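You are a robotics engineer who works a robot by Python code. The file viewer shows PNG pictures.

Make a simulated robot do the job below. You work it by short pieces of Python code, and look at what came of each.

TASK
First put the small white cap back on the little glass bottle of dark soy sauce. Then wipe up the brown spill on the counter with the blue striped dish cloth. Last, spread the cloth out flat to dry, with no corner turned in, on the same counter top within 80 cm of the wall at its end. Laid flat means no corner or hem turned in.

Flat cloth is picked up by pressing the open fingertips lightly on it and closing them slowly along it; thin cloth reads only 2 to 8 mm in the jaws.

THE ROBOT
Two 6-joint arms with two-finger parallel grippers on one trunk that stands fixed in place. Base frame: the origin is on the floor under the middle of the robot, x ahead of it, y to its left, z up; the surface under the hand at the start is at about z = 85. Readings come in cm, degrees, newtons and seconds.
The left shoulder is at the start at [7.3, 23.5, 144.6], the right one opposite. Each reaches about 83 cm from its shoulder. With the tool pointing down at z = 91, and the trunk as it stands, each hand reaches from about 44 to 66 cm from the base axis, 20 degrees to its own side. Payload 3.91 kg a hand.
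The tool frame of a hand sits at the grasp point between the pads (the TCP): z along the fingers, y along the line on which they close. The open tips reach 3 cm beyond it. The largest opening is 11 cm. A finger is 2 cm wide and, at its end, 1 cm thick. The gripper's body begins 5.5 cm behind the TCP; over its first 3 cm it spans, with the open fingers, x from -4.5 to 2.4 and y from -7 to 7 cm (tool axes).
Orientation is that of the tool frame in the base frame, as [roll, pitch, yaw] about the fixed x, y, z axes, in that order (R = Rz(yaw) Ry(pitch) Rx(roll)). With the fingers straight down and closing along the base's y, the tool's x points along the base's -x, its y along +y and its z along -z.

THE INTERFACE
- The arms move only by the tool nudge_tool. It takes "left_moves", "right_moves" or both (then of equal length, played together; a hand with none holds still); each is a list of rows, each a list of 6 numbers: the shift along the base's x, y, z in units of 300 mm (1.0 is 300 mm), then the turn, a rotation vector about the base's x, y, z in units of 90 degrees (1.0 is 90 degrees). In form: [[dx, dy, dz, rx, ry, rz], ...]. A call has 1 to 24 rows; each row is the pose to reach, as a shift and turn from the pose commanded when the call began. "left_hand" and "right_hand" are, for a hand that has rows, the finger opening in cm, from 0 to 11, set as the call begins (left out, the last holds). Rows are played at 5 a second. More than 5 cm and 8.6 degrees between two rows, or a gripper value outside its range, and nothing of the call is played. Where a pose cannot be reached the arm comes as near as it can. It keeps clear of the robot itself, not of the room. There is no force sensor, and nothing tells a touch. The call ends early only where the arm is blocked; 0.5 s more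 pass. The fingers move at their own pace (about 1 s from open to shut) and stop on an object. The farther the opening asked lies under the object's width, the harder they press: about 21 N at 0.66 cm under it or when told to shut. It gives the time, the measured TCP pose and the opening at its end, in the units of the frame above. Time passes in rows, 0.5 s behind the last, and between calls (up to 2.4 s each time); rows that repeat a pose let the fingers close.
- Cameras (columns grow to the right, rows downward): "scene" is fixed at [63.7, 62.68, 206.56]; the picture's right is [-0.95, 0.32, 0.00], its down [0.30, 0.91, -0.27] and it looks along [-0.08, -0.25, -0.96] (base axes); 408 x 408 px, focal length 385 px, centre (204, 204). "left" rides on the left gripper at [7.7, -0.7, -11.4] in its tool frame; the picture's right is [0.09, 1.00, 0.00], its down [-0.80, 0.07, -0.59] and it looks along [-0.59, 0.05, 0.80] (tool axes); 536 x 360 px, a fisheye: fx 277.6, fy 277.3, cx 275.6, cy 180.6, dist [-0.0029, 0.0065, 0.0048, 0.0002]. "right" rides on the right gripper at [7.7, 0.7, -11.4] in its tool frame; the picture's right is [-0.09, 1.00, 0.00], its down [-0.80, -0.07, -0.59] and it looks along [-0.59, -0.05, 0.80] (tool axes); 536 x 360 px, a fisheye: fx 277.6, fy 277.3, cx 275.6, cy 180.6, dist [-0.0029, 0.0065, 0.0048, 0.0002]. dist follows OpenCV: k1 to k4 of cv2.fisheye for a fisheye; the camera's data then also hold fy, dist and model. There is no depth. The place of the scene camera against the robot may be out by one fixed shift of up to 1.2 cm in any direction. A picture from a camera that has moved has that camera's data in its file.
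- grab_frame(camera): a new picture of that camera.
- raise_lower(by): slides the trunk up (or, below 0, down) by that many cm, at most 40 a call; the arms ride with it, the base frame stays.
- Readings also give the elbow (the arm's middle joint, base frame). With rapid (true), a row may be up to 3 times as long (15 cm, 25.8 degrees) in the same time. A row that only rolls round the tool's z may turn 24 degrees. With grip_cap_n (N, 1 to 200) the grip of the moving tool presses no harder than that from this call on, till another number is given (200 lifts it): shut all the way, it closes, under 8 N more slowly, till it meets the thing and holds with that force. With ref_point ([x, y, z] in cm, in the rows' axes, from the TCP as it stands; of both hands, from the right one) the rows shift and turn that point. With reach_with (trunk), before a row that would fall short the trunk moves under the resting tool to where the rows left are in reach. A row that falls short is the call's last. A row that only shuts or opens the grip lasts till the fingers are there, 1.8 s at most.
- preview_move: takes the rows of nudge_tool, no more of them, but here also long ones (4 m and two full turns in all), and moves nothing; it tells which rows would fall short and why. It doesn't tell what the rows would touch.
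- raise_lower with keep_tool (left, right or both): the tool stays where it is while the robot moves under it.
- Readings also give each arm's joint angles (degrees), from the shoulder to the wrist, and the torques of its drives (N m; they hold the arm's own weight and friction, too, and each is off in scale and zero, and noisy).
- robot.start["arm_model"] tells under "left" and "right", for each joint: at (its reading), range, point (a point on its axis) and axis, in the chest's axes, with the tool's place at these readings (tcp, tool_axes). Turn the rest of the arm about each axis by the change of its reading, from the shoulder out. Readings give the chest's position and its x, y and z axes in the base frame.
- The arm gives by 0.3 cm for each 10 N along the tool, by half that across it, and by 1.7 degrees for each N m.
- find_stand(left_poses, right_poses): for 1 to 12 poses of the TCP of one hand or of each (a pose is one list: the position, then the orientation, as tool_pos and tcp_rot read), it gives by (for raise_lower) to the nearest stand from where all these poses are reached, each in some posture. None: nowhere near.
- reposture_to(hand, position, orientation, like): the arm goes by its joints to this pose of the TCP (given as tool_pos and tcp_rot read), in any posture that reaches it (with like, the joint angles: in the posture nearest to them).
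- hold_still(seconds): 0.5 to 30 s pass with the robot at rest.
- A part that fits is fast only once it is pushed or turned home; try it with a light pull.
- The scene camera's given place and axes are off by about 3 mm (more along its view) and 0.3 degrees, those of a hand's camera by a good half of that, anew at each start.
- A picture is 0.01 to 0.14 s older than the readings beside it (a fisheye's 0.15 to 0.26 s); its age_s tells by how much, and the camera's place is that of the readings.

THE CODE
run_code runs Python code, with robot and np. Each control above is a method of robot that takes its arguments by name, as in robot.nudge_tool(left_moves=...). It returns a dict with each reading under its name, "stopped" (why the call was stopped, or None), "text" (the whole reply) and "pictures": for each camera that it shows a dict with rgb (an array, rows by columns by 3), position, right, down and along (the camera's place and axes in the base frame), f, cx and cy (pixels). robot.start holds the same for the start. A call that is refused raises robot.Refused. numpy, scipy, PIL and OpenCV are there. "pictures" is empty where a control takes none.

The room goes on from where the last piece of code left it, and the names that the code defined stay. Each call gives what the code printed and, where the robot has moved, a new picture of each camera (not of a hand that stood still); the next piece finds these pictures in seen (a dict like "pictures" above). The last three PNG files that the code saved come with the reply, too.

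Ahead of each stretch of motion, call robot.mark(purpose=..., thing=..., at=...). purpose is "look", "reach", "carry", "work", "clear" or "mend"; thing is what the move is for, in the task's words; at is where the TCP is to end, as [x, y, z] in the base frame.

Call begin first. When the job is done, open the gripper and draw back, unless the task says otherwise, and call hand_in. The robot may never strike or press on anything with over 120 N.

Request:
begin()

```text
The code runs in /workdir/runs/start0.
clock: 0.0
left_tool_pos: [33.6, 49.8, 119.11]
left_tcp_rot: [-179.9, -0.2, -180.0]
left_opening: 11.02
left_joint angles: [-24.8, 102.8, 0.0, 117.0, 90.9, -62.3, 23.3]
left_joint torques: [5.12, 12.01, 0.12, -1.06, -0.05, -0.11, 0.08]
left_elbow: [8.58, 57.81, 151.75]
right_tool_pos: [59.78, 4.83, 112.5]
right_tcp_rot: [-179.9, -0.1, -180.0]
right_opening: 11.01
right_joint angles: [53.9, -20.3, 0.0, 54.6, -7.2, -106.4, 25.5]
right_joint torques: [17.97, -2.66, 0.7, 5.89, -0.06, 0.04, -0.05]
right_elbow: [33.83, -8.02, 125.41]
trunk travel left (down, up): [-94.0, 0.0]
chest position: [0.5, 0.39, 144.47]
chest axes: [[1.0, 0.0, -0.0036], [0.0, 1.0, -0.0029], [0.0036, 0.0029, 1.0]]
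at 0 s; pictures: scene, right, left
```

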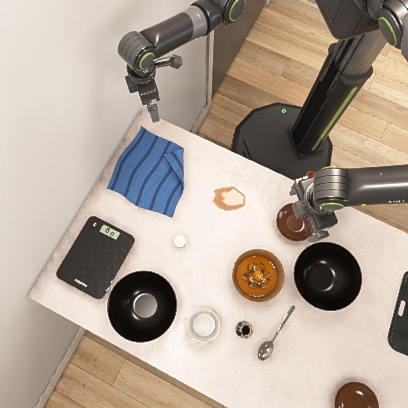

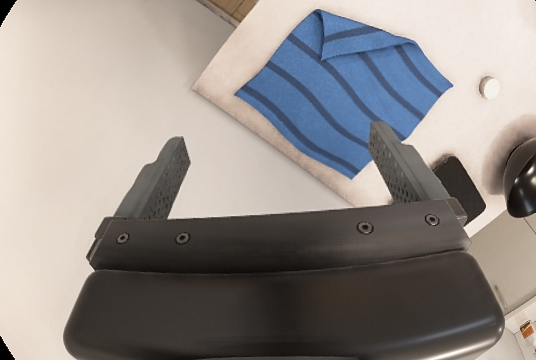

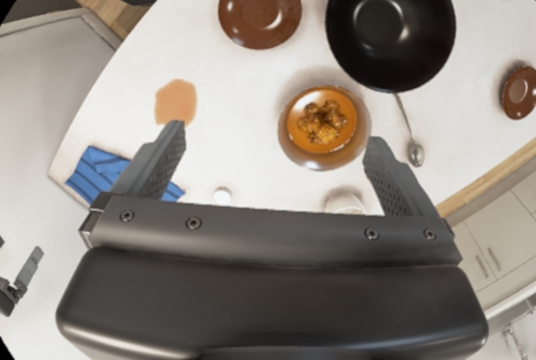

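```python
import numpy as np, cv2, json
from PIL import Image
print(robot.start.keys())
for k,v in robot.start['pictures'].items():
    print(k, {a:(b if a!='rgb' else b.shape) for a,b in v.items()})
print(json.dumps(robot.start['arm_model'],default=str))
def save(img,name,scale=1,crop=None):
    if crop is not None:
        x0,y0,x1,y1=crop; img=img[y0:y1,x0:x1]
    im=cv2.resize(img,None,fx=scale,fy=scale,interpolation=cv2.INTER_CUBIC)
    Image.fromarray(im).save(name)
P0=robot.start['pictures']
save(P0['scene']['rgb'],'scene0.png',3)
save(P0['right']['rgb'],'right0.png',2.5)
save(P0['left']['rgb'],'left0.png',2.5)
```

```text
dict_keys(['stopped', 'text', 'clock', 'left_tool_pos', 'left_tcp_rot', 'left_opening', 'left_joint angles', 'left_joint torques', 'left_elbow', 'right_tool_pos', 'right_tcp_rot', 'right_opening', 'right_joint angles', 'right_joint torques', 'right_elbow', 'trunk travel left (down, up)', 'chest position', 'chest axes', 'pictures', 'arm_model'])
scene {'position': array([ 63.7 ,  62.68, 206.56]), 'right': array([-0.949 ,  0.3152,  0.    ]), 'down': array([ 0.3038,  0.9145, -0.2671]), 'along': array([-0.0842, -0.2535, -0.9637]), 'f': 384.7, 'cx': 204.0, 'cy': 204.0, 'age_s': 0.08, 'rgb': (408, 408, 3)}
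right {'position': array([ 52.09,   5.48, 124.01]), 'right': array([8.790e-02, 9.962e-01, 6.000e-04]), 'down': array([ 0.8022, -0.0712,  0.5927]), 'along': array([ 0.5905, -0.0516, -0.8053]), 'f': 277.6, 'cx': 275.6, 'cy': 180.6, 'fy': 277.3, 'dist': array([-0.0029,  0.0065,  0.0048,  0.0002]), 'model': 'fisheye', 'age_s': 0.186, 'rgb': (360, 536, 3)}
left {'position': array([ 25.83,  49.22, 130.57]), 'right': array([-0.0863,  0.9963, -0.001 ]), 'down': array([0.8025, 0.0701, 0.5926]), 'along': array([ 0.5904,  0.0504, -0.8055]), 'f': 277.6, 'cx': 275.6, 'cy': 180.6, 'fy': 277.3, 'dist': array([-0.0029,  0.0065,  0.0048,  0.0002]), 'model': 'fisheye', 'age_s': 0.195, 'rgb': (360, 536, 3)}
{"left": {"at": [-24.77, 102.82, 0.0, 117.04, 90.86, -62.32, 23.33], "range": [[-66.0, 170.0], [-23.0, 147.0], [0.0, 0.0], [2.0, 144.0], [-164.0, 164.0], [-115.0, 115.0], [-172.0, 172.0]], "point": [[7.48, 16.09, 0.09], [6.76, 23.05, 0.26], [6.63, 33.27, 2.65], [8.16, 57.34, 7.4], [16.53, 55.93, 3.16], [32.61, 49.04, -5.94], [32.64, 49.06, -11.44]], "axis": [[0.0009, -0.9682, -0.2502], [0.9095, 0.1048, -0.4024], [0.0, 0.0, 0.0], [-0.4156, 0.2017, -0.8869], [-0.8154, 0.3493, 0.4616], [-0.3966, -0.918, -0.006], [-0.0054, -0.0042, 1.0]], "slides": [false, false, false, false, false, false, false], "tcp": [32.72, 49.12, -24.94], "tool_axes": [[-1.0, 0.0007, -0.0054], [0.0007, 1.0, 0.0042], [0.0054, 0.0042, -1.0]]}, "right": {"at": [53.93, -20.28, 0.0, 54.62, -7.18, -106.41, 25.52], "range": [[-66.0, 170.0], [-23.0, 147.0], [0.0, 0.0], [2.0, 144.0], [-164.0, 164.0], [-115.0, 115.0], [-172.0, 172.0]], "point": [[7.48, -16.91, 0.0], [8.88, -23.74, 0.67], [15.89, -19.2, -5.69], [33.41, -8.22, -18.98], [41.84, -3.93, -18.19], [58.89, 4.19, -12.48], [58.92, 4.21, -17.98]], "axis": [[-0.0009, -0.9696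, 0.2446], [-0.5859, -0.1977, -0.7859], [0.0, 0.0, 0.0], [0.4595, -0.8799, -0.1212], [0.8642, 0.4114, 0.2896], [0.4303, -0.9027, -0.0016], [0.006, 0.0047, -1.0]], "slides": [false, false, false, false, false, false, false], "tcp": [59.0, 4.27, -31.48], "tool_axes": [[-1.0, 0.0006, -0.006], [0.0006, 1.0, 0.0047], [0.006, 0.0047, -1.0]]}}
at 0 s; pictures: scene0.png, right0.png, left0.png
```

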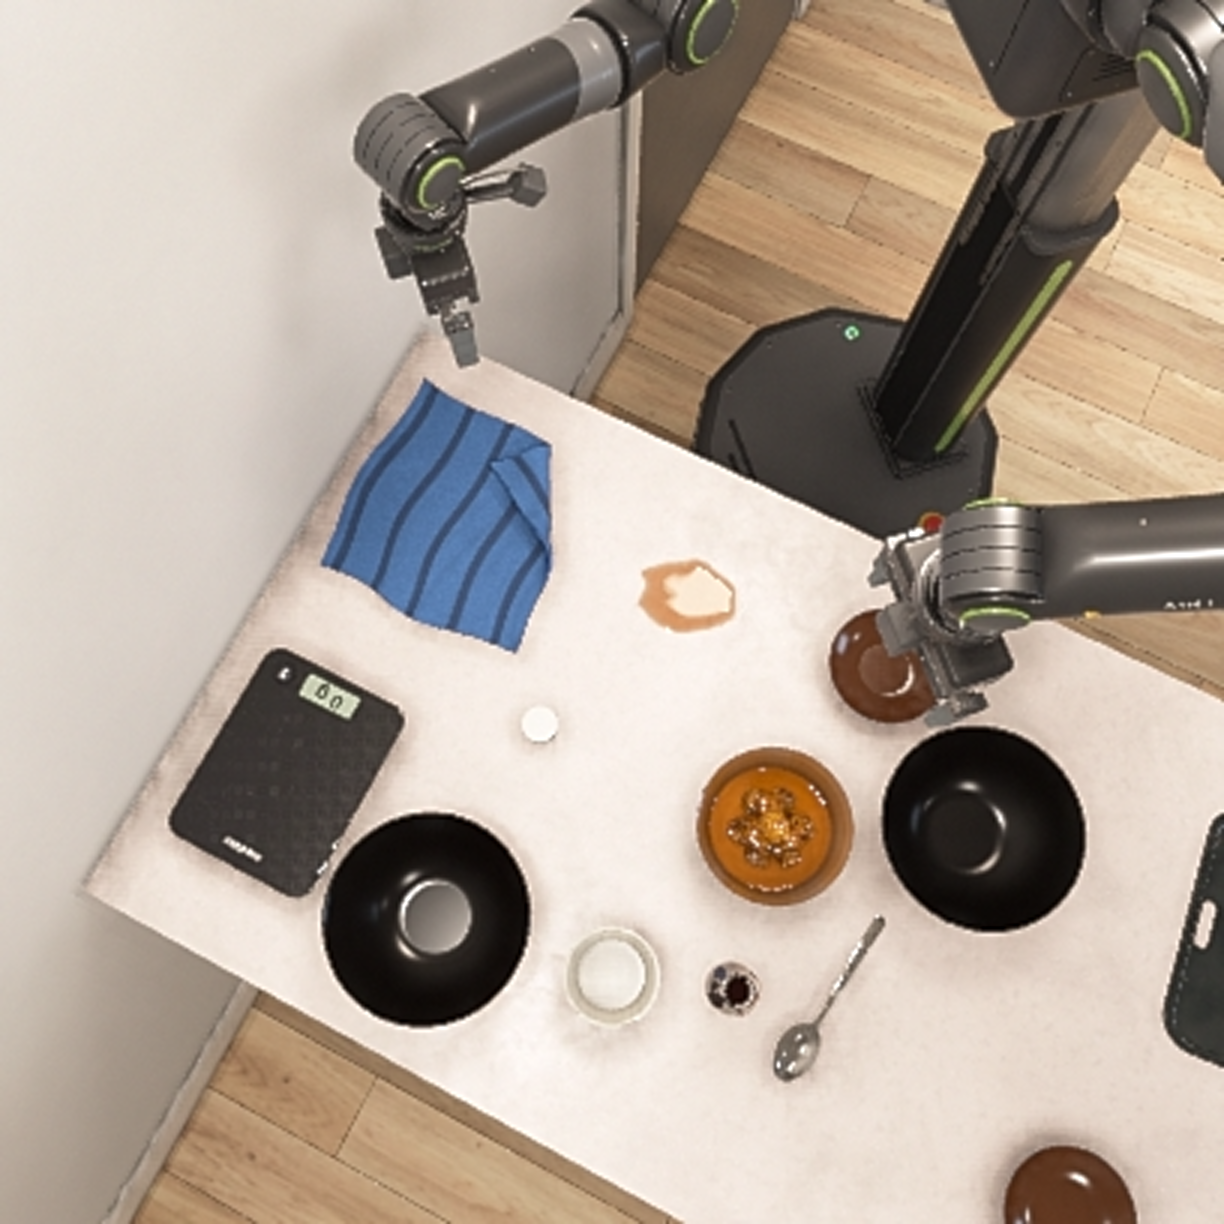

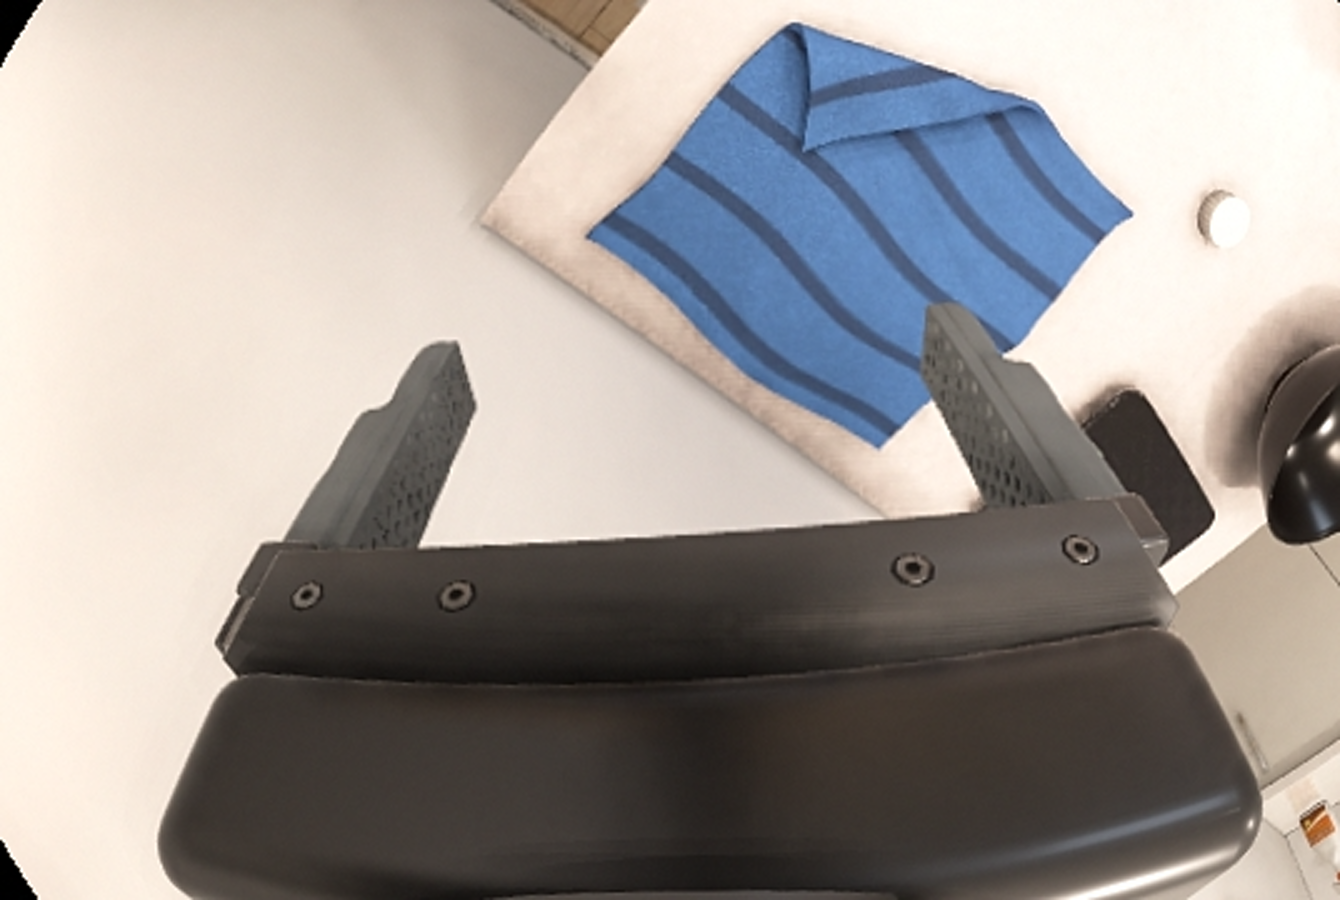

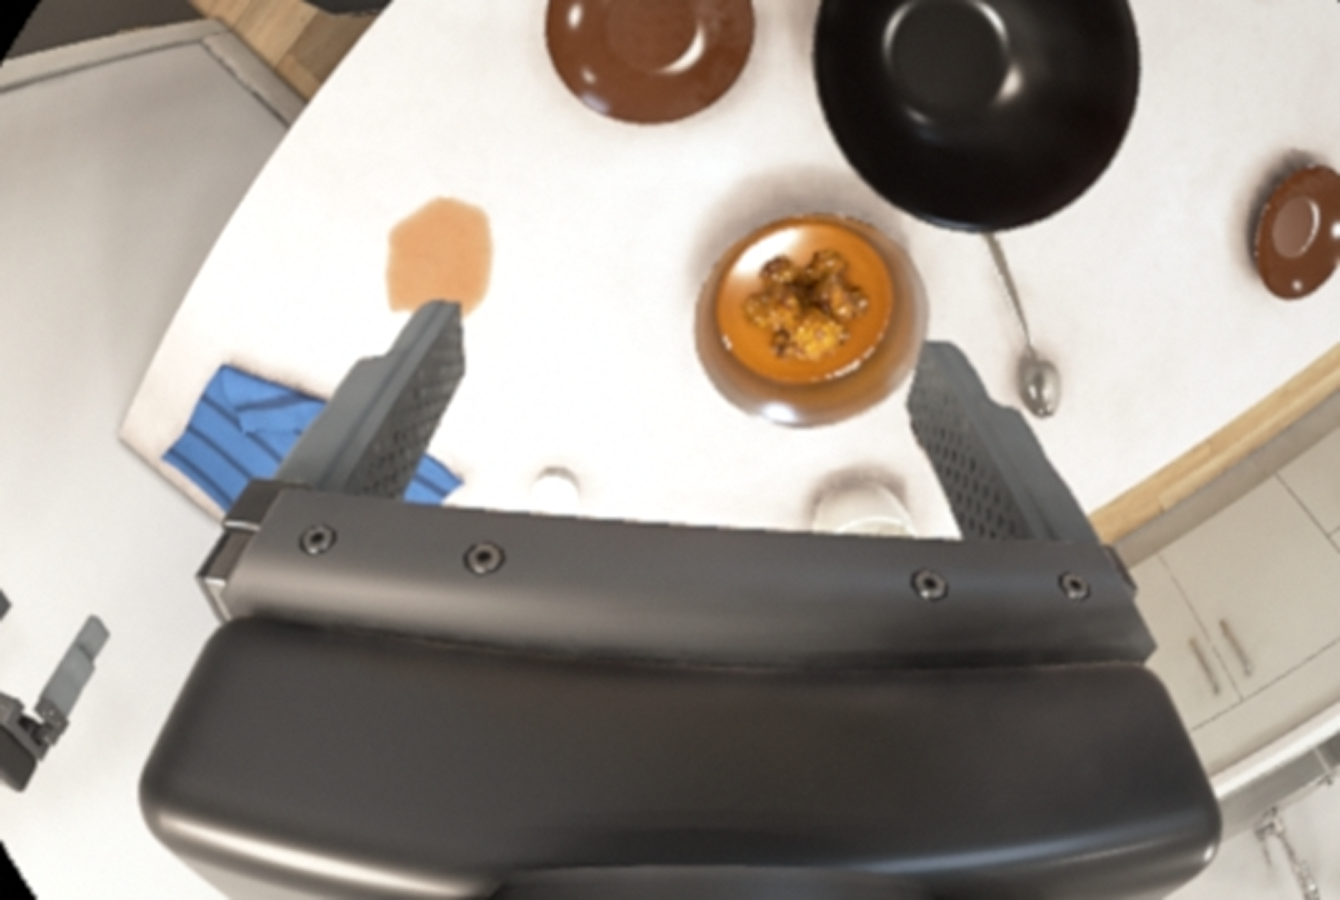

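```python
from scipy.spatial.transform import Rotation as Rot
from scipy.optimize import least_squares
def camR(c): return np.array([c['right'],c['down'],c['along']],float)
def ray(c,u,v):
    if c.get('model')=='fisheye':
        x=(u-c['cx'])/c['f']; y=(v-c['cy'])/c['fy']; td=np.hypot(x,y); t=td; k=c['dist']
        for _ in range(20):
            t=td/(1+k[0]*t**2+k[1]*t**4+k[2]*t**6+k[3]*t**8)
        s=np.sin(t)/max(td,1e-9); d=np.array([x*s,y*s,np.cos(t)])
    else:
        d=np.array([(u-c['cx'])/c['f'],(v-c['cy'])/c['f'],1.0])
    d=camR(c).T@d
    return np.array(c['position'],float), d/np.linalg.norm(d)
def proj(c,P):
    P=np.asarray(P,float); q=(P-np.array(c['position']))@camR(c).T
    if c.get('model')=='fisheye':
        r=np.hypot(q[...,0],q[...,1]); t=np.arctan2(r,q[...,2]); k=c['dist']
        td=t*(1+k[0]*t**2+k[1]*t**4+k[2]*t**6+k[3]*t**8); s=td/np.maximum(r,1e-9)
        return np.stack([c['cx']+c['f']*q[...,0]*s,c['cy']+c['fy']*q[...,1]*s],-1)
    return np.stack([c['cx']+c['f']*q[...,0]/q[...,2],c['cy']+c['f']*q[...,1]/q[...,2]],-1)
def onz(c,u,v,z):
    o,d=ray(c,u,v); return o+d*(z-o[2])/d[2]
def tri(obs):
    A=np.zeros((3,3));b=np.zeros(3);rs=[]
    for c,u,v in obs:
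        o,d=ray(c,u,v);M=np.eye(3)-np.outer(d,d);A+=M;b+=M@o;rs.append((o,M))
    p=np.linalg.solve(A,b)
    return p.round(2),[round(float(np.linalg.norm(M@(p-o))),2) for o,M in rs]
def ortho(c,x0,x1,y0,y1,z,s=10,grid=5,name=None):
    # picture: up=+x, left=+y
    xs=x1-np.arange(int((x1-x0)*s))/s; ys=y1-np.arange(int((y1-y0)*s))/s
    X,Y=np.meshgrid(xs,ys,indexing='ij'); uv=proj(c,np.stack([X,Y,np.full_like(X,z)],-1)).astype(np.float32)
    im=cv2.remap(c['rgb'],uv[...,0],uv[...,1],cv2.INTER_CUBIC)
    if grid:
        ov=im.copy()
        for x in np.arange(np.ceil(x0/grid)*grid,x1,grid):
            r=int(round((x1-x)*s)); cv2.line(ov,(0,r),(im.shape[1],r),(0,160,0),1)
        for y in np.arange(np.ceil(y0/grid)*grid,y1,grid):
            q=int(round((y1-y)*s)); cv2.line(ov,(q,0),(q,im.shape[0]),(0,160,0),1)
        im=cv2.addWeighted(ov,0.4,im,0.6,0)
        for x in np.arange(np.ceil(x0/grid)*grid,x1,grid):
            cv2.putText(im,'%g'%x,(2,int((x1-x)*s)-2),0,0.45,(255,0,0),1)
        for y in np.arange(np.ceil(y0/grid)*grid,y1,grid):
            cv2.putText(im,'%g'%y,(int((y1-y)*s)+2,12),0,0.45,(255,0,0),1)
    if name: Image.fromarray(im).save(name)
    return im
S,R_,L_=P0['scene'],P0['right'],P0['left']
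f=lambda u,v,s:((u+.5)/s-.5,(v+.5)/s-.5)
print('counter corner',tri([(S,*f(430,330,3)),(R_,*f(480,222,2.5)),(L_,*f(120,436,2.5))]))
print('cloth c1',tri([(S,*f(426,379,3)),(R_,*f(586,237,2.5)),(L_,*f(162,457,2.5))]))
print('cloth c2',tri([(S,*f(322,565,3)),(R_,*f(879,449,2.5))]))
print('cloth c3',tri([(S,*f(517,652,3)),(R_,*f(1134,213,2.5)),(L_,*f(463,482,2.5))]))
print('cloth c4 tip',tri([(S,*f(490,464,3)),(R_,*f(804,152,2.5)),(L_,*f(243,432,2.5))]))
print('cap',tri([(S,*f(540,724,3)),(R_,*f(1229,220,2.5)),(L_,*f(556,494,2.5))]))
print('spoon',tri([(S,*f(796,1052,3)),(L_,*f(1040,383,2.5))]))
ortho(S,10,110,-10,110,85,s=10,name='o_scene.png');
save(S['rgb'],'bottle.png',12,(180,295,280,365))
save(R_['rgb'],'cap.png',12,(465,60,515,110))
```

```text
counter corner (array([62.77, -8.36, 84.48]), [0.62, 0.25, 0.38])
cloth c1 (array([64.64, -2.09, 85.06]), [0.62, 0.4, 0.25])
cloth c2 (array([81.42, 15.99, 85.81]), [0.45, 0.45])
cloth c3 (array([63.88, 32.47, 85.9 ]), [0.77, 0.39, 0.49])
cloth c4 tip (array([60.46, 10.67, 85.6 ]), [0.75, 0.47, 0.38])
cap (array([63.84, 40.75, 86.36]), [0.76, 0.4, 0.45])
spoon (array([49.74, 79.57, 85.38]), [0.61, 0.61])
at 0 s; pictures: o_scene.png, bottle.png, cap.png
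```

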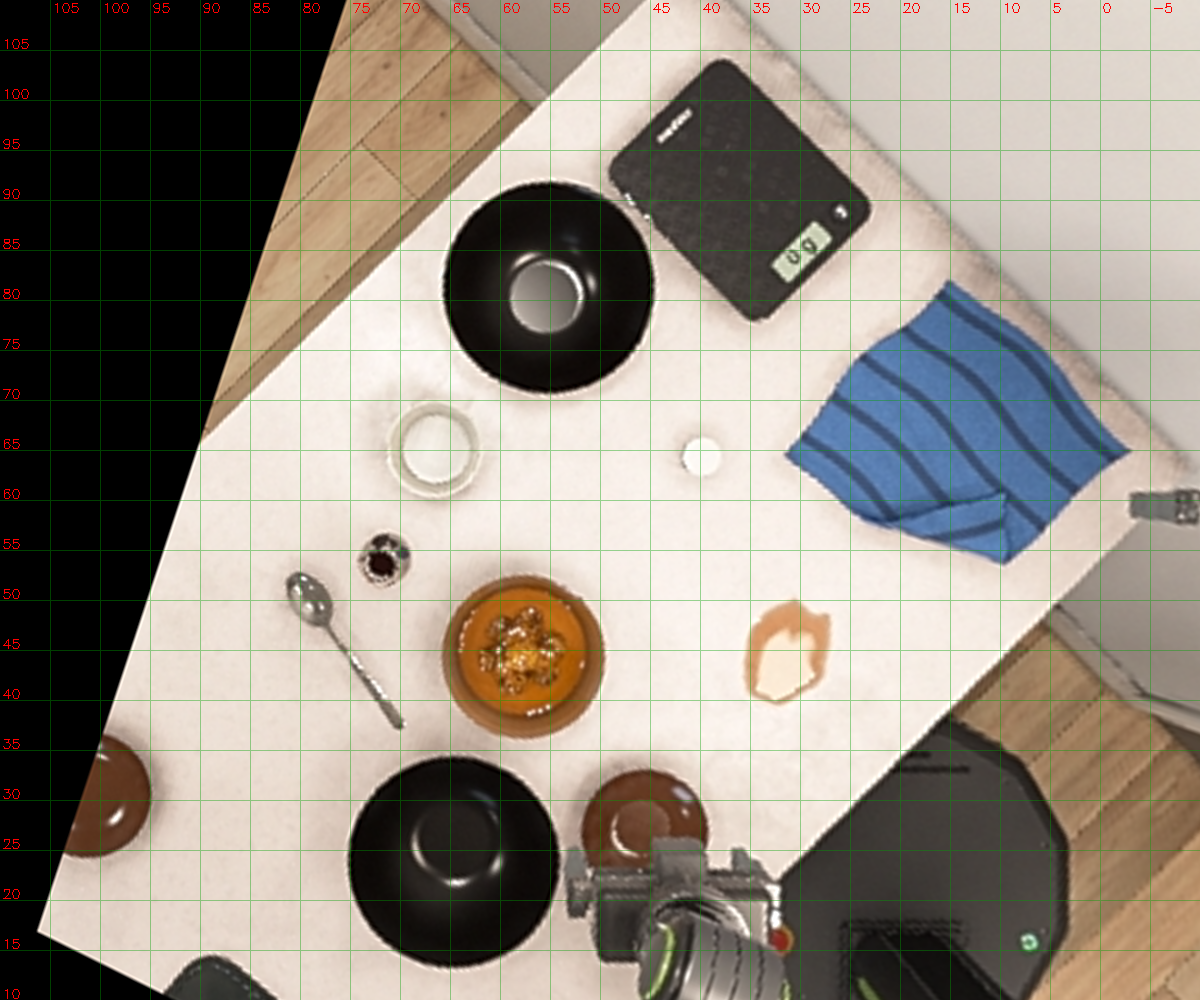

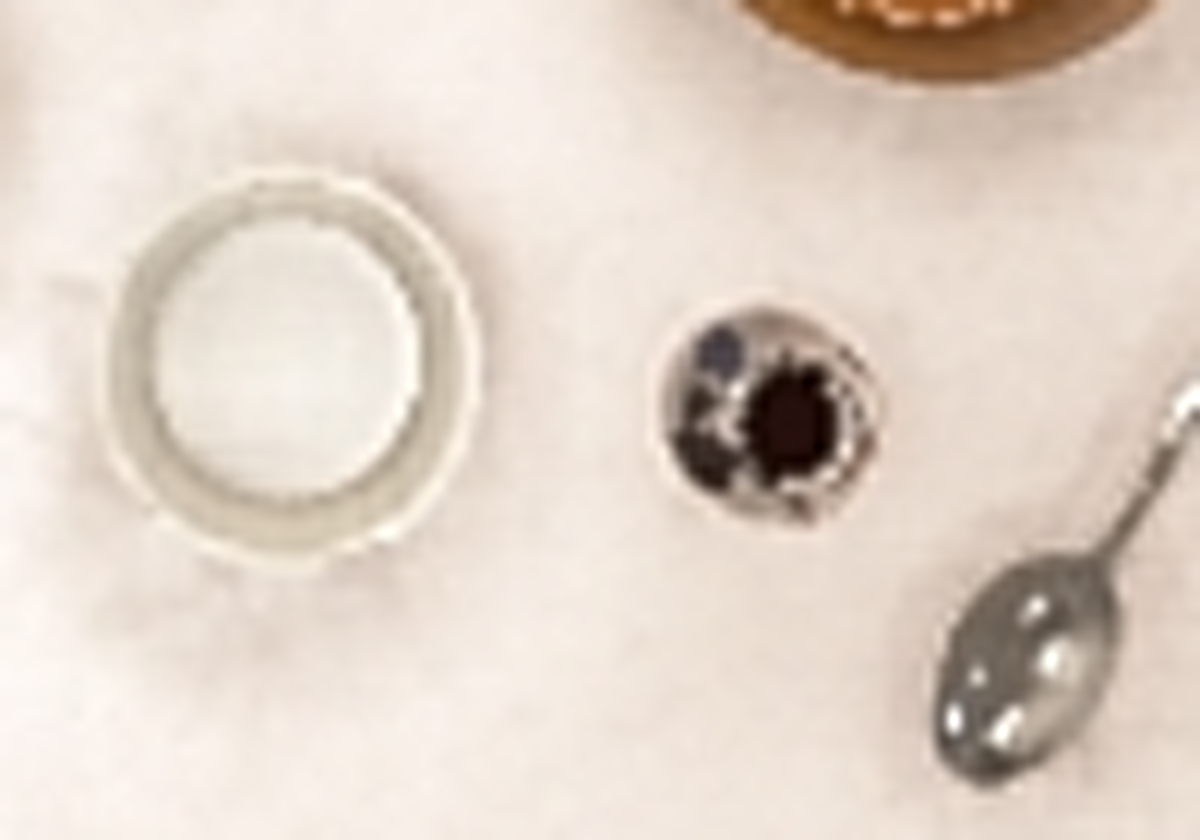

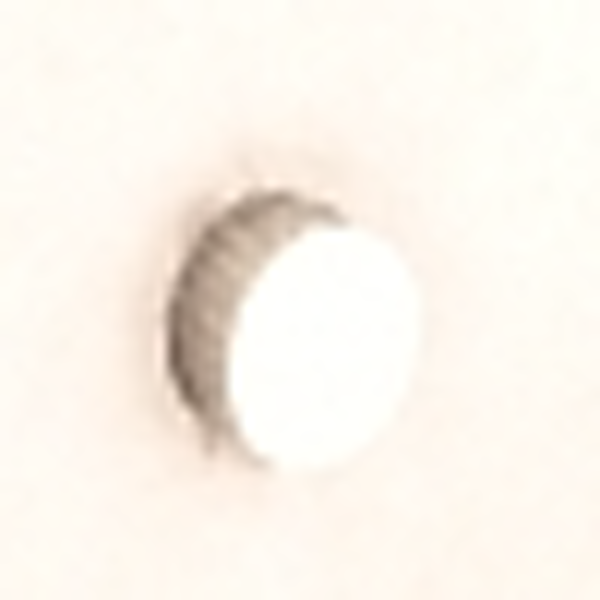

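```python
AM=robot.start['arm_model']
CH_R=np.array(robot.start['chest axes']).T; CH_P=np.array(robot.start['chest position'])
def fk(hand,q,dz=0,full=False):
    m=AM[hand]; R=np.eye(3); t=np.zeros(3); pts=[]
    for i in range(7):
        p=np.array(m['point'][i]); pts.append(R@p+t)
        a=np.array(m['axis'][i])
        if np.linalg.norm(a)<.5: continue
        Ri=Rot.from_rotvec(a/np.linalg.norm(a)*np.radians(q[i]-m['at'][i])).as_matrix()
        t=R@(p-Ri@p)+t; R=R@Ri
    P=CH_R@(R@np.array(m['tcp'])+t)+CH_P+[0,0,dz]; O=CH_R@R@np.array(m['tool_axes']).T
    if full: return P,O,[CH_R@p+CH_P+[0,0,dz] for p in pts]
    return P,O
def ik(hand,P,O,q0,dz=0):
    m=AM[hand]; idx=[0,1,3,4,5,6]; lo=np.array([m['range'][i][0] for i in idx])+1; hi=np.array([m['range'][i][1] for i in idx])-1
    def mk(x):
        q=np.zeros(7); q[idx]=x; return q
    def res(x):
        p,o=fk(hand,mk(x),dz); return np.r_[p-P,20*Rot.from_matrix(o@O.T).as_rotvec()]
    r=least_squares(res,np.clip(np.array(q0,float)[idx],lo+.01,hi-.01),bounds=(lo,hi),max_nfev=60)
    return mk(r.x),float(np.linalg.norm(r.fun))
def rpy2R(r): return Rot.from_euler('xyz',r,degrees=True).as_matrix()
def R2rpy(R): return Rot.from_matrix(R).as_euler('xyz',degrees=True)
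for h in ['left','right']:
    p,o,pts=fk(h,robot.start[h+'_joint angles'],full=True); print(p.round(2),R2rpy(o).round(1),np.round(pts,1).tolist())
# scene shift
obs=[[(426,379),(586,237),(162,457)],[(517,652),(1134,213),(463,482)],[(490,464),(804,152),(243,432)],[(540,724),(1229,220),(556,494)],[(430,330),(480,222),(120,436)]]
for s,r,l in obs:
    p,e=tri([(R_,*f(*r,2.5)),(L_,*f(*l,2.5))]); print(p,e,(p-onz(S,*f(*s,3),p[2])).round(2))
print('bottle body',onz(S,*f(180*12+772,295*12+415,12),90),'mouth',onz(S,*f(180*12+792,295*12+425,12),95))
ortho(R_,35,90,-15,55,85.2,s=14,name='o_r.png');ortho(L_,15,70,10,90,85,s=12,name='o_l.png');
```

```text
[ 33.12  49.45 119.25] [1.8e+02 1.0e-01 1.8e+02] [[8.0, 16.5, 144.5], [7.3, 23.4, 144.6], [7.1, 33.7, 147.0], [8.7, 57.8, 151.7], [17.0, 56.3, 147.4], [33.1, 49.4, 138.3], [33.1, 49.4, 132.8]]
[ 59.36   4.58 112.73] [1.799e+02 1.000e-01 1.800e+02] [[8.0, -16.5, 144.5], [9.4, -23.3, 145.2], [16.4, -18.8, 138.8], [33.8, -7.9, 125.4], [42.3, -3.6, 126.1], [59.3, 4.6, 131.7], [59.3, 4.6, 126.2]]
[64.48 -1.69 85.08] [0.0, 0.0] [-0.28  1.07 -0.  ]
[63.64 32.88 85.77] [0.09, 0.09] [-0.68  1.1   0.  ]
[60.22 11.06 85.54] [0.11, 0.11] [-0.58  1.15  0.  ]
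[63.59 41.14 86.26] [0.04, 0.04] [-0.72  1.01  0.  ]
[62.93 -8.2  84.17] [0.03, 0.03] [0.35 1.03 0.  ]
bottle body [54.40760563 71.18038775 90.        ] mouth [54.44460453 71.16644623 95.        ]
at 0 s; pictures: o_r.png, o_l.png
```

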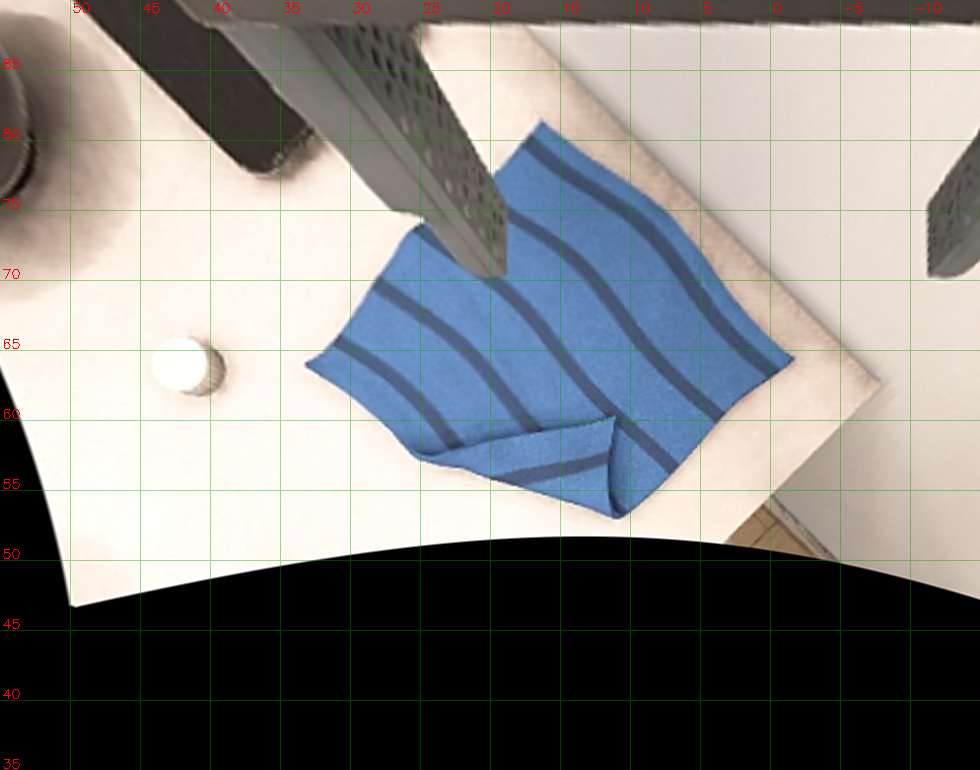

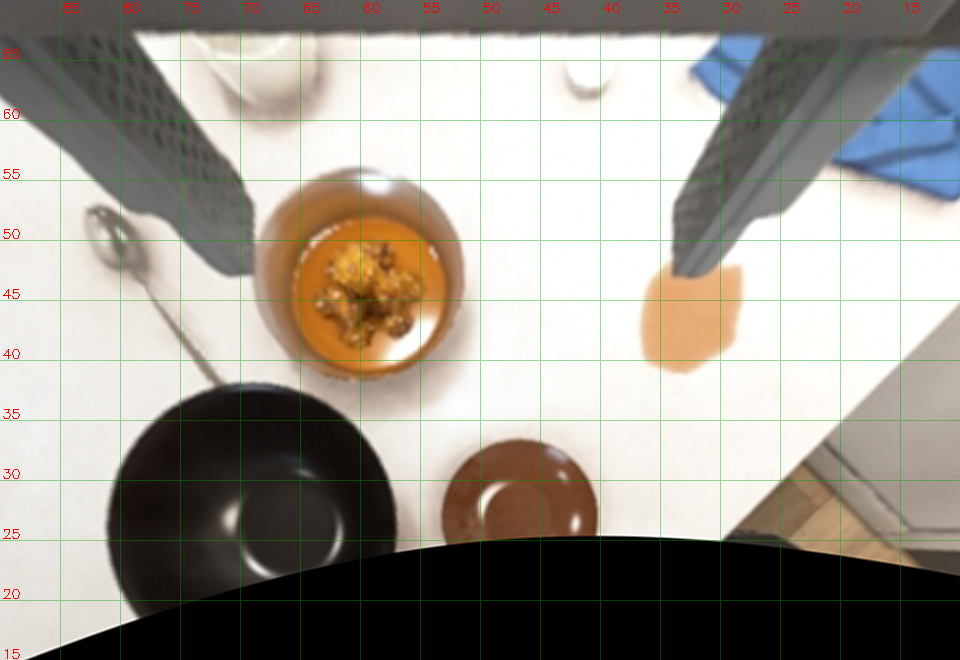

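```python
SH=np.array([-0.6,1.1,0])
def fixS(c):
    c=dict(c); c['position']=np.array(c['position'],float)+SH; return c
def toolR(az,tilt,roll=0):
    # tool z leans by tilt from straight down toward azimuth az; roll 0: camera behind/under
    R0=np.array([[-1,0,0],[0,1,0],[0,0,-1.]])
    return Rot.from_euler('z',az,degrees=True).as_matrix()@Rot.from_euler('y',-tilt,degrees=True).as_matrix()@R0@Rot.from_euler('z',roll,degrees=True).as_matrix()
def show(hand,P,O,q0,dz,tag=''):
    q,e=ik(hand,np.array(P,float),O,q0,dz); p,o,pts=fk(hand,q,dz,True)
    print(tag,hand,'dz',dz,'q',q.round(0),'err %.2f'%e,'elbow',pts[3].round(0),'wrist',pts[5].round(0)); return q
qL=robot.start['left_joint angles']; qR=robot.start['right_joint angles']
for dz in [-15,-20,-25]:
    for t in [20,28,35]:
        show('left',[53.8,72.3,92],toolR(46,t),qL,dz,'bottle t%d'%t)
    show('left',[63.6,41.1,88.2],toolR(17,0),qL,dz,'cap')
    show('left',[46,19,92],toolR(-10,28),qL,dz,'W place')
    show('left',[46,19,97],toolR(0,0),qL,dz,'W screw')
    for az in [30,45,60]:
        show('right',[46,19,89],toolR(az,82),qR,dz,'hold under az%d'%az)
        for q0 in ([30,0,0,90,90,-40,90],[30,0,0,90,-90,-40,-90],[30,0,0,90,0,40,170],[30,0,0,90,0,40,-170]):
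            show('right',[46,19,89],toolR(az,82,180),q0,dz,'   hold top az%d'%az)
    print()
```

```text
bottle t20 left dz -15 q [ 37.  52.   0.  28.  39. -63.  10.] err 0.00 elbow [ 27.  49. 115.] wrist [ 49.  68. 110.]
bottle t28 left dz -15 q [ 28.  53.   0.  42.  38. -59.  19.] err 0.00 elbow [ 23.  50. 112.] wrist [ 48.  66. 109.]
bottle t35 left dz -15 q [ 22.  53.   0.  50.  34. -53.  25.] err 0.00 elbow [ 21.  51. 111.] wrist [ 46.  64. 108.]
cap left dz -15 q [ 46.  26.   0.  40.  22. -88.   8.] err 0.00 elbow [ 35.  36. 110.] wrist [ 64.  41. 107.]
W place left dz -15 q [  3.  -7.   0. 120.  -2. -95. -11.] err 0.00 elbow [12. 19. 95.] wrist [ 37.  21. 109.]
W screw left dz -15 q [  14.  -12.    0.  114.  -18. -114.   -5.] err 5.67 elbow [18. 16. 97.] wrist [ 42.  16. 113.]
hold under az30 right dz -15 q [  14.  -22.    0.   40.  119.  -47. -150.] err 12.16 elbow [ 17. -10.  98.] wrist [38. -0. 81.]
   hold top az30 right dz -15 q [ 14. -22.   0.  40. 119. -47.  30.] err 12.16 elbow [ 17. -10.  98.] wrist [38. -0. 81.]
   hold top az30 right dz -15 q [  14.  -22.    0.   40.  -61.   47. -150.] err 12.17 elbow [ 17. -10.  98.] wrist [38. -0. 81.]
   hold top az30 right dz -15 q [ 31. -22.   0.   3. -28.  64. 171.] err 12.60 elbow [ 25.  -9. 102.] wrist [36.  3. 78.]
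   hold top az30 right dz -15 q [  14.  -22.    0.   40.  -61.   47. -150.] err 12.17 elbow [ 17. -10.  98.] wrist [38. -0. 81.]
hold under az45 right dz -15 q [  12.  -22.    0.   51.   94.  -49. -125.] err 9.30 elbow [ 16. -10.  98.] wrist [40. -2. 84.]
   hold top az45 right dz -15 q [ 12. -22.   0.  51.  94. -49.  55.] err 9.30 elbow [ 16. -10.  98.] wrist [40. -2. 84.]
   hold top az45 right dz -15 q [  12.  -22.    0.   51.  -86.   49. -125.] err 9.31 elbow [ 16. -10.  98.] wrist [40. -2. 84.]
   hold top az45 right dz -15 q [ 32. -22.   0.   3. -35.  63. 171.] err 11.59 elbow [ 25.  -9. 102.] wrist [37.  3. 79.]
   hold top az45 right dz -15 q [  12.  -22.    0.   51.  -86.   49. -125.] err 9.31 elbow [ 16. -10.  98.] wrist [40. -2. 84.]
hold under az60 right dz -15 q [  14.  -22.    0.   55.   80.  -56. -112.] err 6.41 elbow [ 17. -10.  98.] wrist [42. -2. 87.]
   hold top az60 right dz -15 q [ 14. -22.   0.  55.  80. -56.  68.] err 6.41 elbow [ 17. -10.  98.] wrist [42. -2. 87.]
   hold top az60 right dz -15 q [  14.  -22.    0.   55. -100.   56. -112.] err 6.42 elbow [ 17. -10.  98.] wrist [42. -2. 87.]
   hold top az60 right dz -15 q [ 33. -22.   0.   3. -42.  63. 171.] err 11.82 elbow [ 26.  -9. 103.] wrist [38.  3. 79.]
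   hold top az60 right dz -15 q [  14.  -22.    0.   55. -100.   56. -112.] err 6.42 elbow [ 17. -10.  98.] wrist [42. -2. 87.]

bottle t20 left dz -20 q [ 35.  56.   0.  39.  41. -71.  15.] err 0.00 elbow [ 25.  51. 111.] wrist [ 49.  68. 110.]
bottle t28 left dz -20 q [ 27.  57.   0.  50.  40. -66.  22.] err 0.00 elbow [ 22.  52. 109.] wrist [ 48.  66. 109.]
bottle t35 left dz -20 q [ 21.  57.   0.  57.  37. -60.  28.] err 0.00 elbow [ 20.  52. 108.] wrist [ 46.  64. 108.]
cap left dz -20 q [ 46.  28.   0.  49.  24. -97.  10.] err 0.00 elbow [ 35.  37. 105.] wrist [ 64.  41. 107.]
W place left dz -20 q [   8.   -6.    0.  126.   -2. -106.   -9.] err 0.00 elbow [15. 20. 90.] wrist [ 37.  21. 109.]
W screw left dz -20 q [  16.    9.    0.  119.   23. -114.   16.] err 8.90 elbow [20. 29. 92.] wrist [ 42.  25. 111.]
hold under az30 right dz -20 q [  10.  -22.    0.   59.   96.  -47. -124.] err 14.26 elbow [ 15. -10.  93.] wrist [41. -3. 81.]
   hold top az30 right dz -20 q [ 10. -22.   0.  59.  96. -47.  56.] err 14.26 elbow [ 15. -10.  93.] wrist [41. -3. 81.]
   hold top az30 right dz -20 q [  10.  -22.    0.   59.  -84.   47. -124.] err 14.27 elbow [ 15. -10.  93.] wrist [41. -3. 81.]
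   hold top az30 right dz -20 q [ 34. -22.   0.   3. -28.  68. 171.] err 15.42 elbow [26. -9. 98.] wrist [39.  3. 75.]
   hold top az30 right dz -20 q [  10.  -22.    0.   59.  -84.   47. -124.] err 14.27 elbow [ 15. -10.  93.] wrist [41. -3. 81.]
hold under az45 right dz -20 q [  11.  -22.    0.   64.   81.  -53. -108.] err 11.21 elbow [ 16. -10.  93.] wrist [43. -4. 84.]
   hold top az45 right dz -20 q [ 11. -22.   0.  64.  81. -53.  72.] err 11.21 elbow [ 16. -10.  93.] wrist [43. -4. 84.]
   hold top az45 right dz -20 q [  11.  -22.    0.   64.  -99.   53. -108.] err 11.22 elbow [ 16. -10.  93.] wrist [43. -4. 84.]
   hold top az45 right dz -20 q [ 34. -22.   0.   3. -35.  67. 171.] err 14.51 elbow [27. -9. 98.] wrist [39.  3. 75.]
   hold top az45 right dz -20 q [  11.  -22.    0.   64.  -99.   53. -108.] err 11.22 elbow [ 16. -10.  93.] wrist [43. -4. 84.]
hold under az60 right dz -20 q [  14.  -22.    0.   65.   73.  -61. -100.] err 8.19 elbow [ 17. -10.  93.] wrist [44. -3. 87.]
   hold top az60 right dz -20 q [ 14. -22.   0.  65.  73. -61.  80.] err 8.19 elbow [ 17. -10.  93.] wrist [44. -3. 87.]
   hold top az60 right dz -20 q [  14.  -22.    0.   65. -107.   61. -100.] err 8.20 elbow [ 17. -10.  93.] wrist [44. -3. 87.]
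   hold top az60 right dz -20 q [ 35. -22.   0.   3. -42.  67. 171.] err 14.60 elbow [27. -9. 99.] wrist [40.  3. 76.]
   hold top az60 right dz -20 q [  14.  -22.    0.   65. -107.   61. -100.] err 8.20 elbow [ 17. -10.  93.] wrist [44. -3. 87.]

bottle t20 left dz -25 q [ 35.  60.   0.  45.  42. -78.  17.] err 0.00 elbow [ 25.  52. 108.] wrist [ 49.  68. 110.]
bottle t28 left dz -25 q [ 27.  61.   0.  56.  42. -72.  24.] err 0.00 elbow [ 22.  53. 106.] wrist [ 48.  66. 109.]
bottle t35 left dz -25 q [ 22.  61.   0.  62.  40. -66.  30.] err 0.00 elbow [ 19.  54. 105.] wrist [ 46.  64. 108.]
cap left dz -25 q [  47.   30.    0.   55.   25. -105.   12.] err 0.00 elbow [ 35.  38. 101.] wrist [ 64.  41. 107.]
W place left dz -25 q [  13.   -5.    0.  131.   -1. -114.   -7.] err 0.77 elbow [18. 20. 86.] wrist [ 37.  21. 108.]
W screw left dz -25 q [  22.   27.    0.  123.   55. -114.   37.] err 10.28 elbow [23. 39. 91.] wrist [ 42.  30. 112.]
hold under az30 right dz -25 q [  10.  -22.    0.   74.   79.  -51. -100.] err 15.96 elbow [ 15. -10.  88.] wrist [43. -5. 83.]
   hold top az30 right dz -25 q [ 10. -22.   0.  74.  79. -51.  80.] err 15.96 elbow [ 15. -10.  88.] wrist [43. -5. 83.]
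   hold top az30 right dz -25 q [  10.  -22.    0.   74. -101.   51. -100.] err 15.97 elbow [ 15. -10.  88.] wrist [43. -5. 83.]
   hold top az30 right dz -25 q [ 37. -22.   0.   3. -28.  71. 171.] err 18.23 elbow [28. -9. 94.] wrist [41.  3. 71.]
   hold top az30 right dz -25 q [  10.  -22.    0.   74. -101.   51. -100.] err 15.97 elbow [ 15. -10.  88.] wrist [43. -5. 83.]
hold under az45 right dz -25 q [ 12. -22.   0.  75.  71. -59. -92.] err 12.76 elbow [ 16. -10.  88.] wrist [45. -5. 85.]
   hold top az45 right dz -25 q [ 12. -22.   0.  75.  71. -59.  88.] err 12.76 elbow [ 16. -10.  88.] wrist [45. -5. 85.]
   hold top az45 right dz -25 q [  12.  -22.    0.   75. -109.   59.  -92.] err 12.77 elbow [ 16. -10.  88.] wrist [45. -5. 85.]
   hold top az45 right dz -25 q [ 38. -22.   0.   3. -35.  70. 171.] err 17.40 elbow [28. -9. 94.] wrist [42.  3. 72.]
   hold top az45 right dz -25 q [  12.  -22.    0.   75. -109.   59.  -92.] err 12.77 elbow [ 16. -10.  88.] wrist [45. -5. 85.]
hold under az60 right dz -25 q [ 15. -22.   0.  74.  68. -67. -88.] err 9.64 elbow [ 18. -10.  89.] wrist [46. -5. 87.]
   hold top az60 right dz -25 q [ 15. -22.   0.  74.  68. -67.  92.] err 9.64 elbow [ 18. -10.  89.] wrist [46. -5. 87.]
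   hold top az60 right dz -25 q [  15.  -22.    0.   74. -112.   67.  -88.] err 9.65 elbow [ 18. -10.  89.] wrist [46. -5. 87.]
   hold top az60 right dz -25 q [ 39. -22.   0.   3. -42.  70. 171.] err 17.38 elbow [28. -8. 95.] wrist [43.  4. 72.]
   hold top az60 right dz -25 q [  15.  -22.    0.   74. -112.   67.  -88.] err 9.65 elbow [ 18. -10.  89.] wrist [46. -5. 87.]
at 0 s; pictures: none, as the robot has not moved
```

```python
def rodr(a,th):
    a=a/np.linalg.norm(a); K=np.array([[0,-a[2],a[1]],[a[2],0,-a[0]],[-a[1],a[0],0]])
    return np.eye(3)+np.sin(th)[...,None,None]*K+(1-np.cos(th))[...,None,None]*(K@K)
def wrist_fk(hand,Q):
    m=AM[hand]; N=len(Q); w=np.tile(np.array(m['point'][5]),(N,1)); e=np.tile(np.array(m['point'][3]),(N,1)); a=np.tile(np.array(m['axis'][4]),(N,1))
    for j,i in ((2,3),(1,1),(0,0)):
        Ri=rodr(np.array(m['axis'][i]),np.radians(Q[:,j]-m['at'][i])); p=np.array(m['point'][i])
        w=np.einsum('nij,nj->ni',Ri,w-p)+p; e=np.einsum('nij,nj->ni',Ri,e-p)+p; a=np.einsum('nij,nj->ni',Ri,a)
    if hand=='left': a=-a
    return w@CH_R.T+CH_P, e@CH_R.T+CH_P, a@CH_R.T
def reach(hand,P,zdir,dz):
    P=np.atleast_2d(P).astype(float); W=P-19.0*np.array(zdir)-[0,0,dz]; N=len(P)
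    Q=np.tile([30.,20,70],(N,1)); lo=np.array([-66,-23,2.]); hi=np.array([170,147,144.])
    for it in range(40):
        w,e,a=wrist_fk(hand,Q); J=np.stack([(wrist_fk(hand,Q+np.eye(3)[k]*.1)[0]-w)/.1 for k in range(3)],-1)
        d=np.linalg.solve(np.einsum('nki,nkj->nij',J,J)+1e-3*np.eye(3),np.einsum('nki,nk->ni',J,W-w)[...,None])[...,0]
        Q=np.clip(Q+np.clip(d,-15,15),lo,hi)
    w,e,a=wrist_fk(hand,Q); q6=np.degrees(np.arccos(np.clip(np.sum(a*np.array(zdir),-1),-1,1)))
    ok=(np.linalg.norm(w-W,axis=1)<.1)&(q6<113)&(Q[:,1]>-22)&(Q[:,2]>10)
    return ok,Q,q6,e+[0,0,dz]
xs=np.arange(76,30,-2); ys=np.arange(56,-12,-2)
def amap(dz,zl,zr,azr=None,tr=0,azl=0,tl=0):
    X,Y=np.meshgrid(xs,ys,indexing='ij'); mk=lambda z:np.stack([X.ravel(),Y.ravel(),np.full(X.size,z)],1)
    l=reach('left',mk(zl),toolR(azl,tl)[:,2],dz)[0]; r=reach('right',mk(zr),toolR(azr or 0,tr)[:,2],dz)[0]
    on=((X+Y>54.6)&(X-Y<71.2)).ravel()
    ch=np.where(l&r,'B',np.where(l,'l',np.where(r,'r','.'))); ch=np.where(on,ch,' ').reshape(X.shape)
    print('dz',dz,'azr',azr,'tr',tr); print('   '+''.join('%-10d'%y for y in ys[::5]))
    for x,row in zip(xs,ch): print('%2d '%x+' '.join(row))
amap(-5,97,89,80,80); amap(-12,97,89,80,80); amap(-5,88,88); amap(-15,88,88); amap(-22,88,88)
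```

```text
l l l l l l l l l .    
60 . l l l l l l l l l l l l l l l l l l l l l l l l l l l l l l      
58 l l l l l l l l l l l l l l l l l l l l l l l l l l l l l l        
56 l l l l l l l l l l l l l l l l l l l l l l l l l l l l l          
54 l l l l l l l l l l l l l l l l l l l l l l l l l l B B            
52 l l l l l l l l l l l l l l l l l l l l l l l B B B B              
50 l l l l l l l l l l l l l l l l l l l l l B B B B B                
48 l l l l l l l l l l l l l l l l l l l B B B B B B                  
46 l l l l l l l l l l l l l l l . . . r r B B B B                    
44 l l l l l l l l l l l l l l . . . . . r r B B                      
42 l l l l l l l l l l l l l . . . . . . . r B                        
40 l l l l l l l l l l l l l . . . . . . . .                          
38 l l l l l l l l l l l l l . . . . . . .                            
36 l l l l l l l l l l l l l . . . . . .                              
34 l l l l l l l l l l l l l . . . . .                                
32 l l l l l l l l l l l l l . . . .                                  
dz -12 azr 80 tr 80
   56        46        36        26        16        6         -4        
76 . . . . . . . . . . . . . . . . . . . . . . . . . .                
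74 . . . . . . . . . . . . . . . . . . . . . . . . . . .              
72 . . . . . . . . . . . . . . . . . . . . . . . . . . . .            
70 . . . . . . . . . . . l l l l l l l l l l l l . . . . . .          
68 . . . . . . . l l l l l l l l l l l l l l l l l l l l . . .        
66 . . . . l l l l l l l l l l l l l l l l l l l l l l l l l . .      
64 . . l l l l l l l l l l l l l l l l l l l l l l l l l l l l l .    
62 . l l l l l l l l l l l l l l l l l l l l l l l l l l l l l B B    
60 l l l l l l l l l l l l l l l l l l l l l l l l B B B B B B B      
58 l l l l l l l l l l l l l l . . . . . . . r r B B B B B B B        
56 l l l l l l l l l l l l . . . . . . . r r r r r r r B B B          
54 l l l l l l l l l l . . . . . . . r r r r r r r r r r B            
52 l l l l l l l l l . . . . . . . . . r r r r r r r r r              
50 l l l l l l l l l . . . . . . . . . . r r r r r r r                
48 l l l l l l l l l . . . . . . . . . . . r r r r r                  
46 l l l l l l l l . . . . . . . . . . . . . r r r                    
44 l l l l l l l l l . . . . . . . . . . . . . r                      
42 l l l l l l l l l . . . . . . . . . . . . .                        
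40 l l l l l l l l l . . . . . . . . . . . .                          
38 l l l l l l l l l . . . . . . . . . . .                            
36 l l l l l l l l l l . . . . . . . . .                              
34 l l l l l l l l l l . . . . . . . .                                
32 l l l l l l l l l l . . . . . . .                                  
dz -5 azr None tr 0
   56        46        36        26        16        6         -4        
76 . . . . . . . . . . . . . . . . . . . . . . . . . .                
74 . . . . . . . . . . . . . . . . . . . . . . . . . . .              
72 . . . . . . . . . . . . . . . . . . . . . . . . . . . .            
70 . . . . . . . . . . . . . . . . . . . . . . . . . . . . .          
68 . . . . . . . . . . . . . . . . . . . . . . . . . . . . . .        
66 . . . . . . . . . . . . . . . . . . . . . . . . . . . . . . .      
64 . . . . . . . . . . . . . . l l l l l . . . . . . . . . . . . .    
62 . . . . . . . . . l l l l l l l l l l l l l l l l . . . . . . .    
60 . . . . . . l l l l l l l l l l l l l l l l l l l l l . . . r      
58 . . . . l l l l l l l l l l l l l l l l l l l l l l l B B B        
56 . . l l l l l l l l l l l l l l l l l l l l l l l l B B B          
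54 . l l l l l l l l l l l l l l l l l l l l l l l l l B B            
52 l l l l l l l l l l l l l l l l l l l l l l l l l l l              
50 l l l l l l l l l l l l l l l l l l l l l l l l l l                
48 l l l l l l l l l l l l l l l l l l l l l l l l l                  
46 l l l l l l l l l l l l l l l l l l l l l l l l                    
44 l l l l l l l l l l l l l l l l l l l l l l l                      
42 l l l l l l l l l l l l l l l l l l l l l l                        
40 l l l l l l l l l l l l l l l l l l l l l                          
38 l l l l l l l l l l l l l l l l l l l l                            
36 l l l l l l l l l l l l l l l l l l l                              
34 l l l l l l l l l l l l l l l l l l                                
32 l l l l l l l l l l l l l l l l l                                  
dz -15 azr None tr 0
   56        46        36        26        16        6         -4        
76 . . . . . . . . . . . . . . . . . . . . . . . . . .                
74 . . . . . . . . . . . . . . . . . . . . . . . . . . .              
72 . . . . . . . . . . . . . . . . . . . . . . . . . . . .            
70 . . . . . . . . . . . . . . . . . . . . . . . . . . . . .          
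68 . . . . . . . . . . . l l l l l l l l l l l l . . . . . . .        
66 . . . . . . . l l l l l l l l l l l l l l l l l l l l . . . r      
64 . . . . . l l l l l l l l l l l l l l l l l l l l l l l B r r r    
62 . . . l l l l l l l l l l l l l l l l l l l l l l l B B B B B r    
60 . l l l l l l l l l l l l l l l l l l l l l l l B B B B B B B      
58 l l l l l l l l l l l l l l l l l l l l l l l l l B B B B B        
56 l l l l l l l l l l l l l l l l l l l l l l l l l l l B B          
54 l l l l l l l l l l l l l l l l l l l l l l l l l l l l            
52 l l l l l l l l l l l l l l l l l l l l l l l l l l l              
50 l l l l l l l l l l l l l l l l l . . l l l l l l l                
48 l l l l l l l l l l l l l l . . . . . . . . l l l                  
46 l l l l l l l l l l l l l . . . . . . . . . l l                    
44 l l l l l l l l l l l l l . . . . . . . . . .                      
42 l l l l l l l l l l l l . . . . . . . . . .                        
40 l l l l l l l l l l l l . . . . . . . . .                          
38 l l l l l l l l l l l l . . . . . . . .                            
36 l l l l l l l l l l l l . . . . . . .                              
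34 l l l l l l l l l l l l . . . . . .                                
32 l l l l l l l l l l l l . . . . .                                  
dz -22 azr None tr 0
   56        46        36        26        16        6         -4        
76 . . . . . . . . . . . . . . . . . . . . . . . . . .                
74 . . . . . . . . . . . . . . . . . . . . . . . . . . .              
72 . . . . . . . . . . . . . . . . . . . . . . . . . . . .            
70 . . . . . . . . . . l l l l l l l l l l l l l l . . . . .          
68 . . . . . . . l l l l l l l l l l l l l l l l l l l l . . .        
66 . . . . l l l l l l l l l l l l l l l l l l l l l l l B B B r      
64 . . l l l l l l l l l l l l l l l l l l l l l l l B B B B B B B    
62 l l l l l l l l l l l l l l l l l l l l l l l l B B B B B B B B    
60 l l l l l l l l l l l l l l l l . . . . . l l l B B B B B B B      
58 l l l l l l l l l l l l . . . . . . . . . . . . . l B B B B        
56 l l l l l l l l l l . . . . . . . . . . . . . . . . . l B          
54 l l l l l l l l l . . . . . . . . . . . . . . . . . . .            
52 l l l l l l l l l . . . . . . . . . . . . . . . . . .              
50 l l l l l l l l . . . . . . . . . . . . . . . . . .                
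48 l l l l l l l l . . . . . . . . . . . . . . . . .                  
46 l l l l l l l l . . . . . . . . . . . . . . . .                    
44 l l l l l l l l . . . . . . . . . . . . . . .                      
42 l l l l l l l l . . . . . . . . . . . . . .                        
40 l l l l l l l l l . . . . . . . . . . . .                          
38 l l l l l l l l l . . . . . . . . . . .                            
36 l l l l l l l l l . . . . . . . . . .                              
34 l l l l l l l l l l . . . . . . . .                                
32 l l l l l l l l l l . . . . . . .
at 0 s; pictures: none, as the robot has not moved
```

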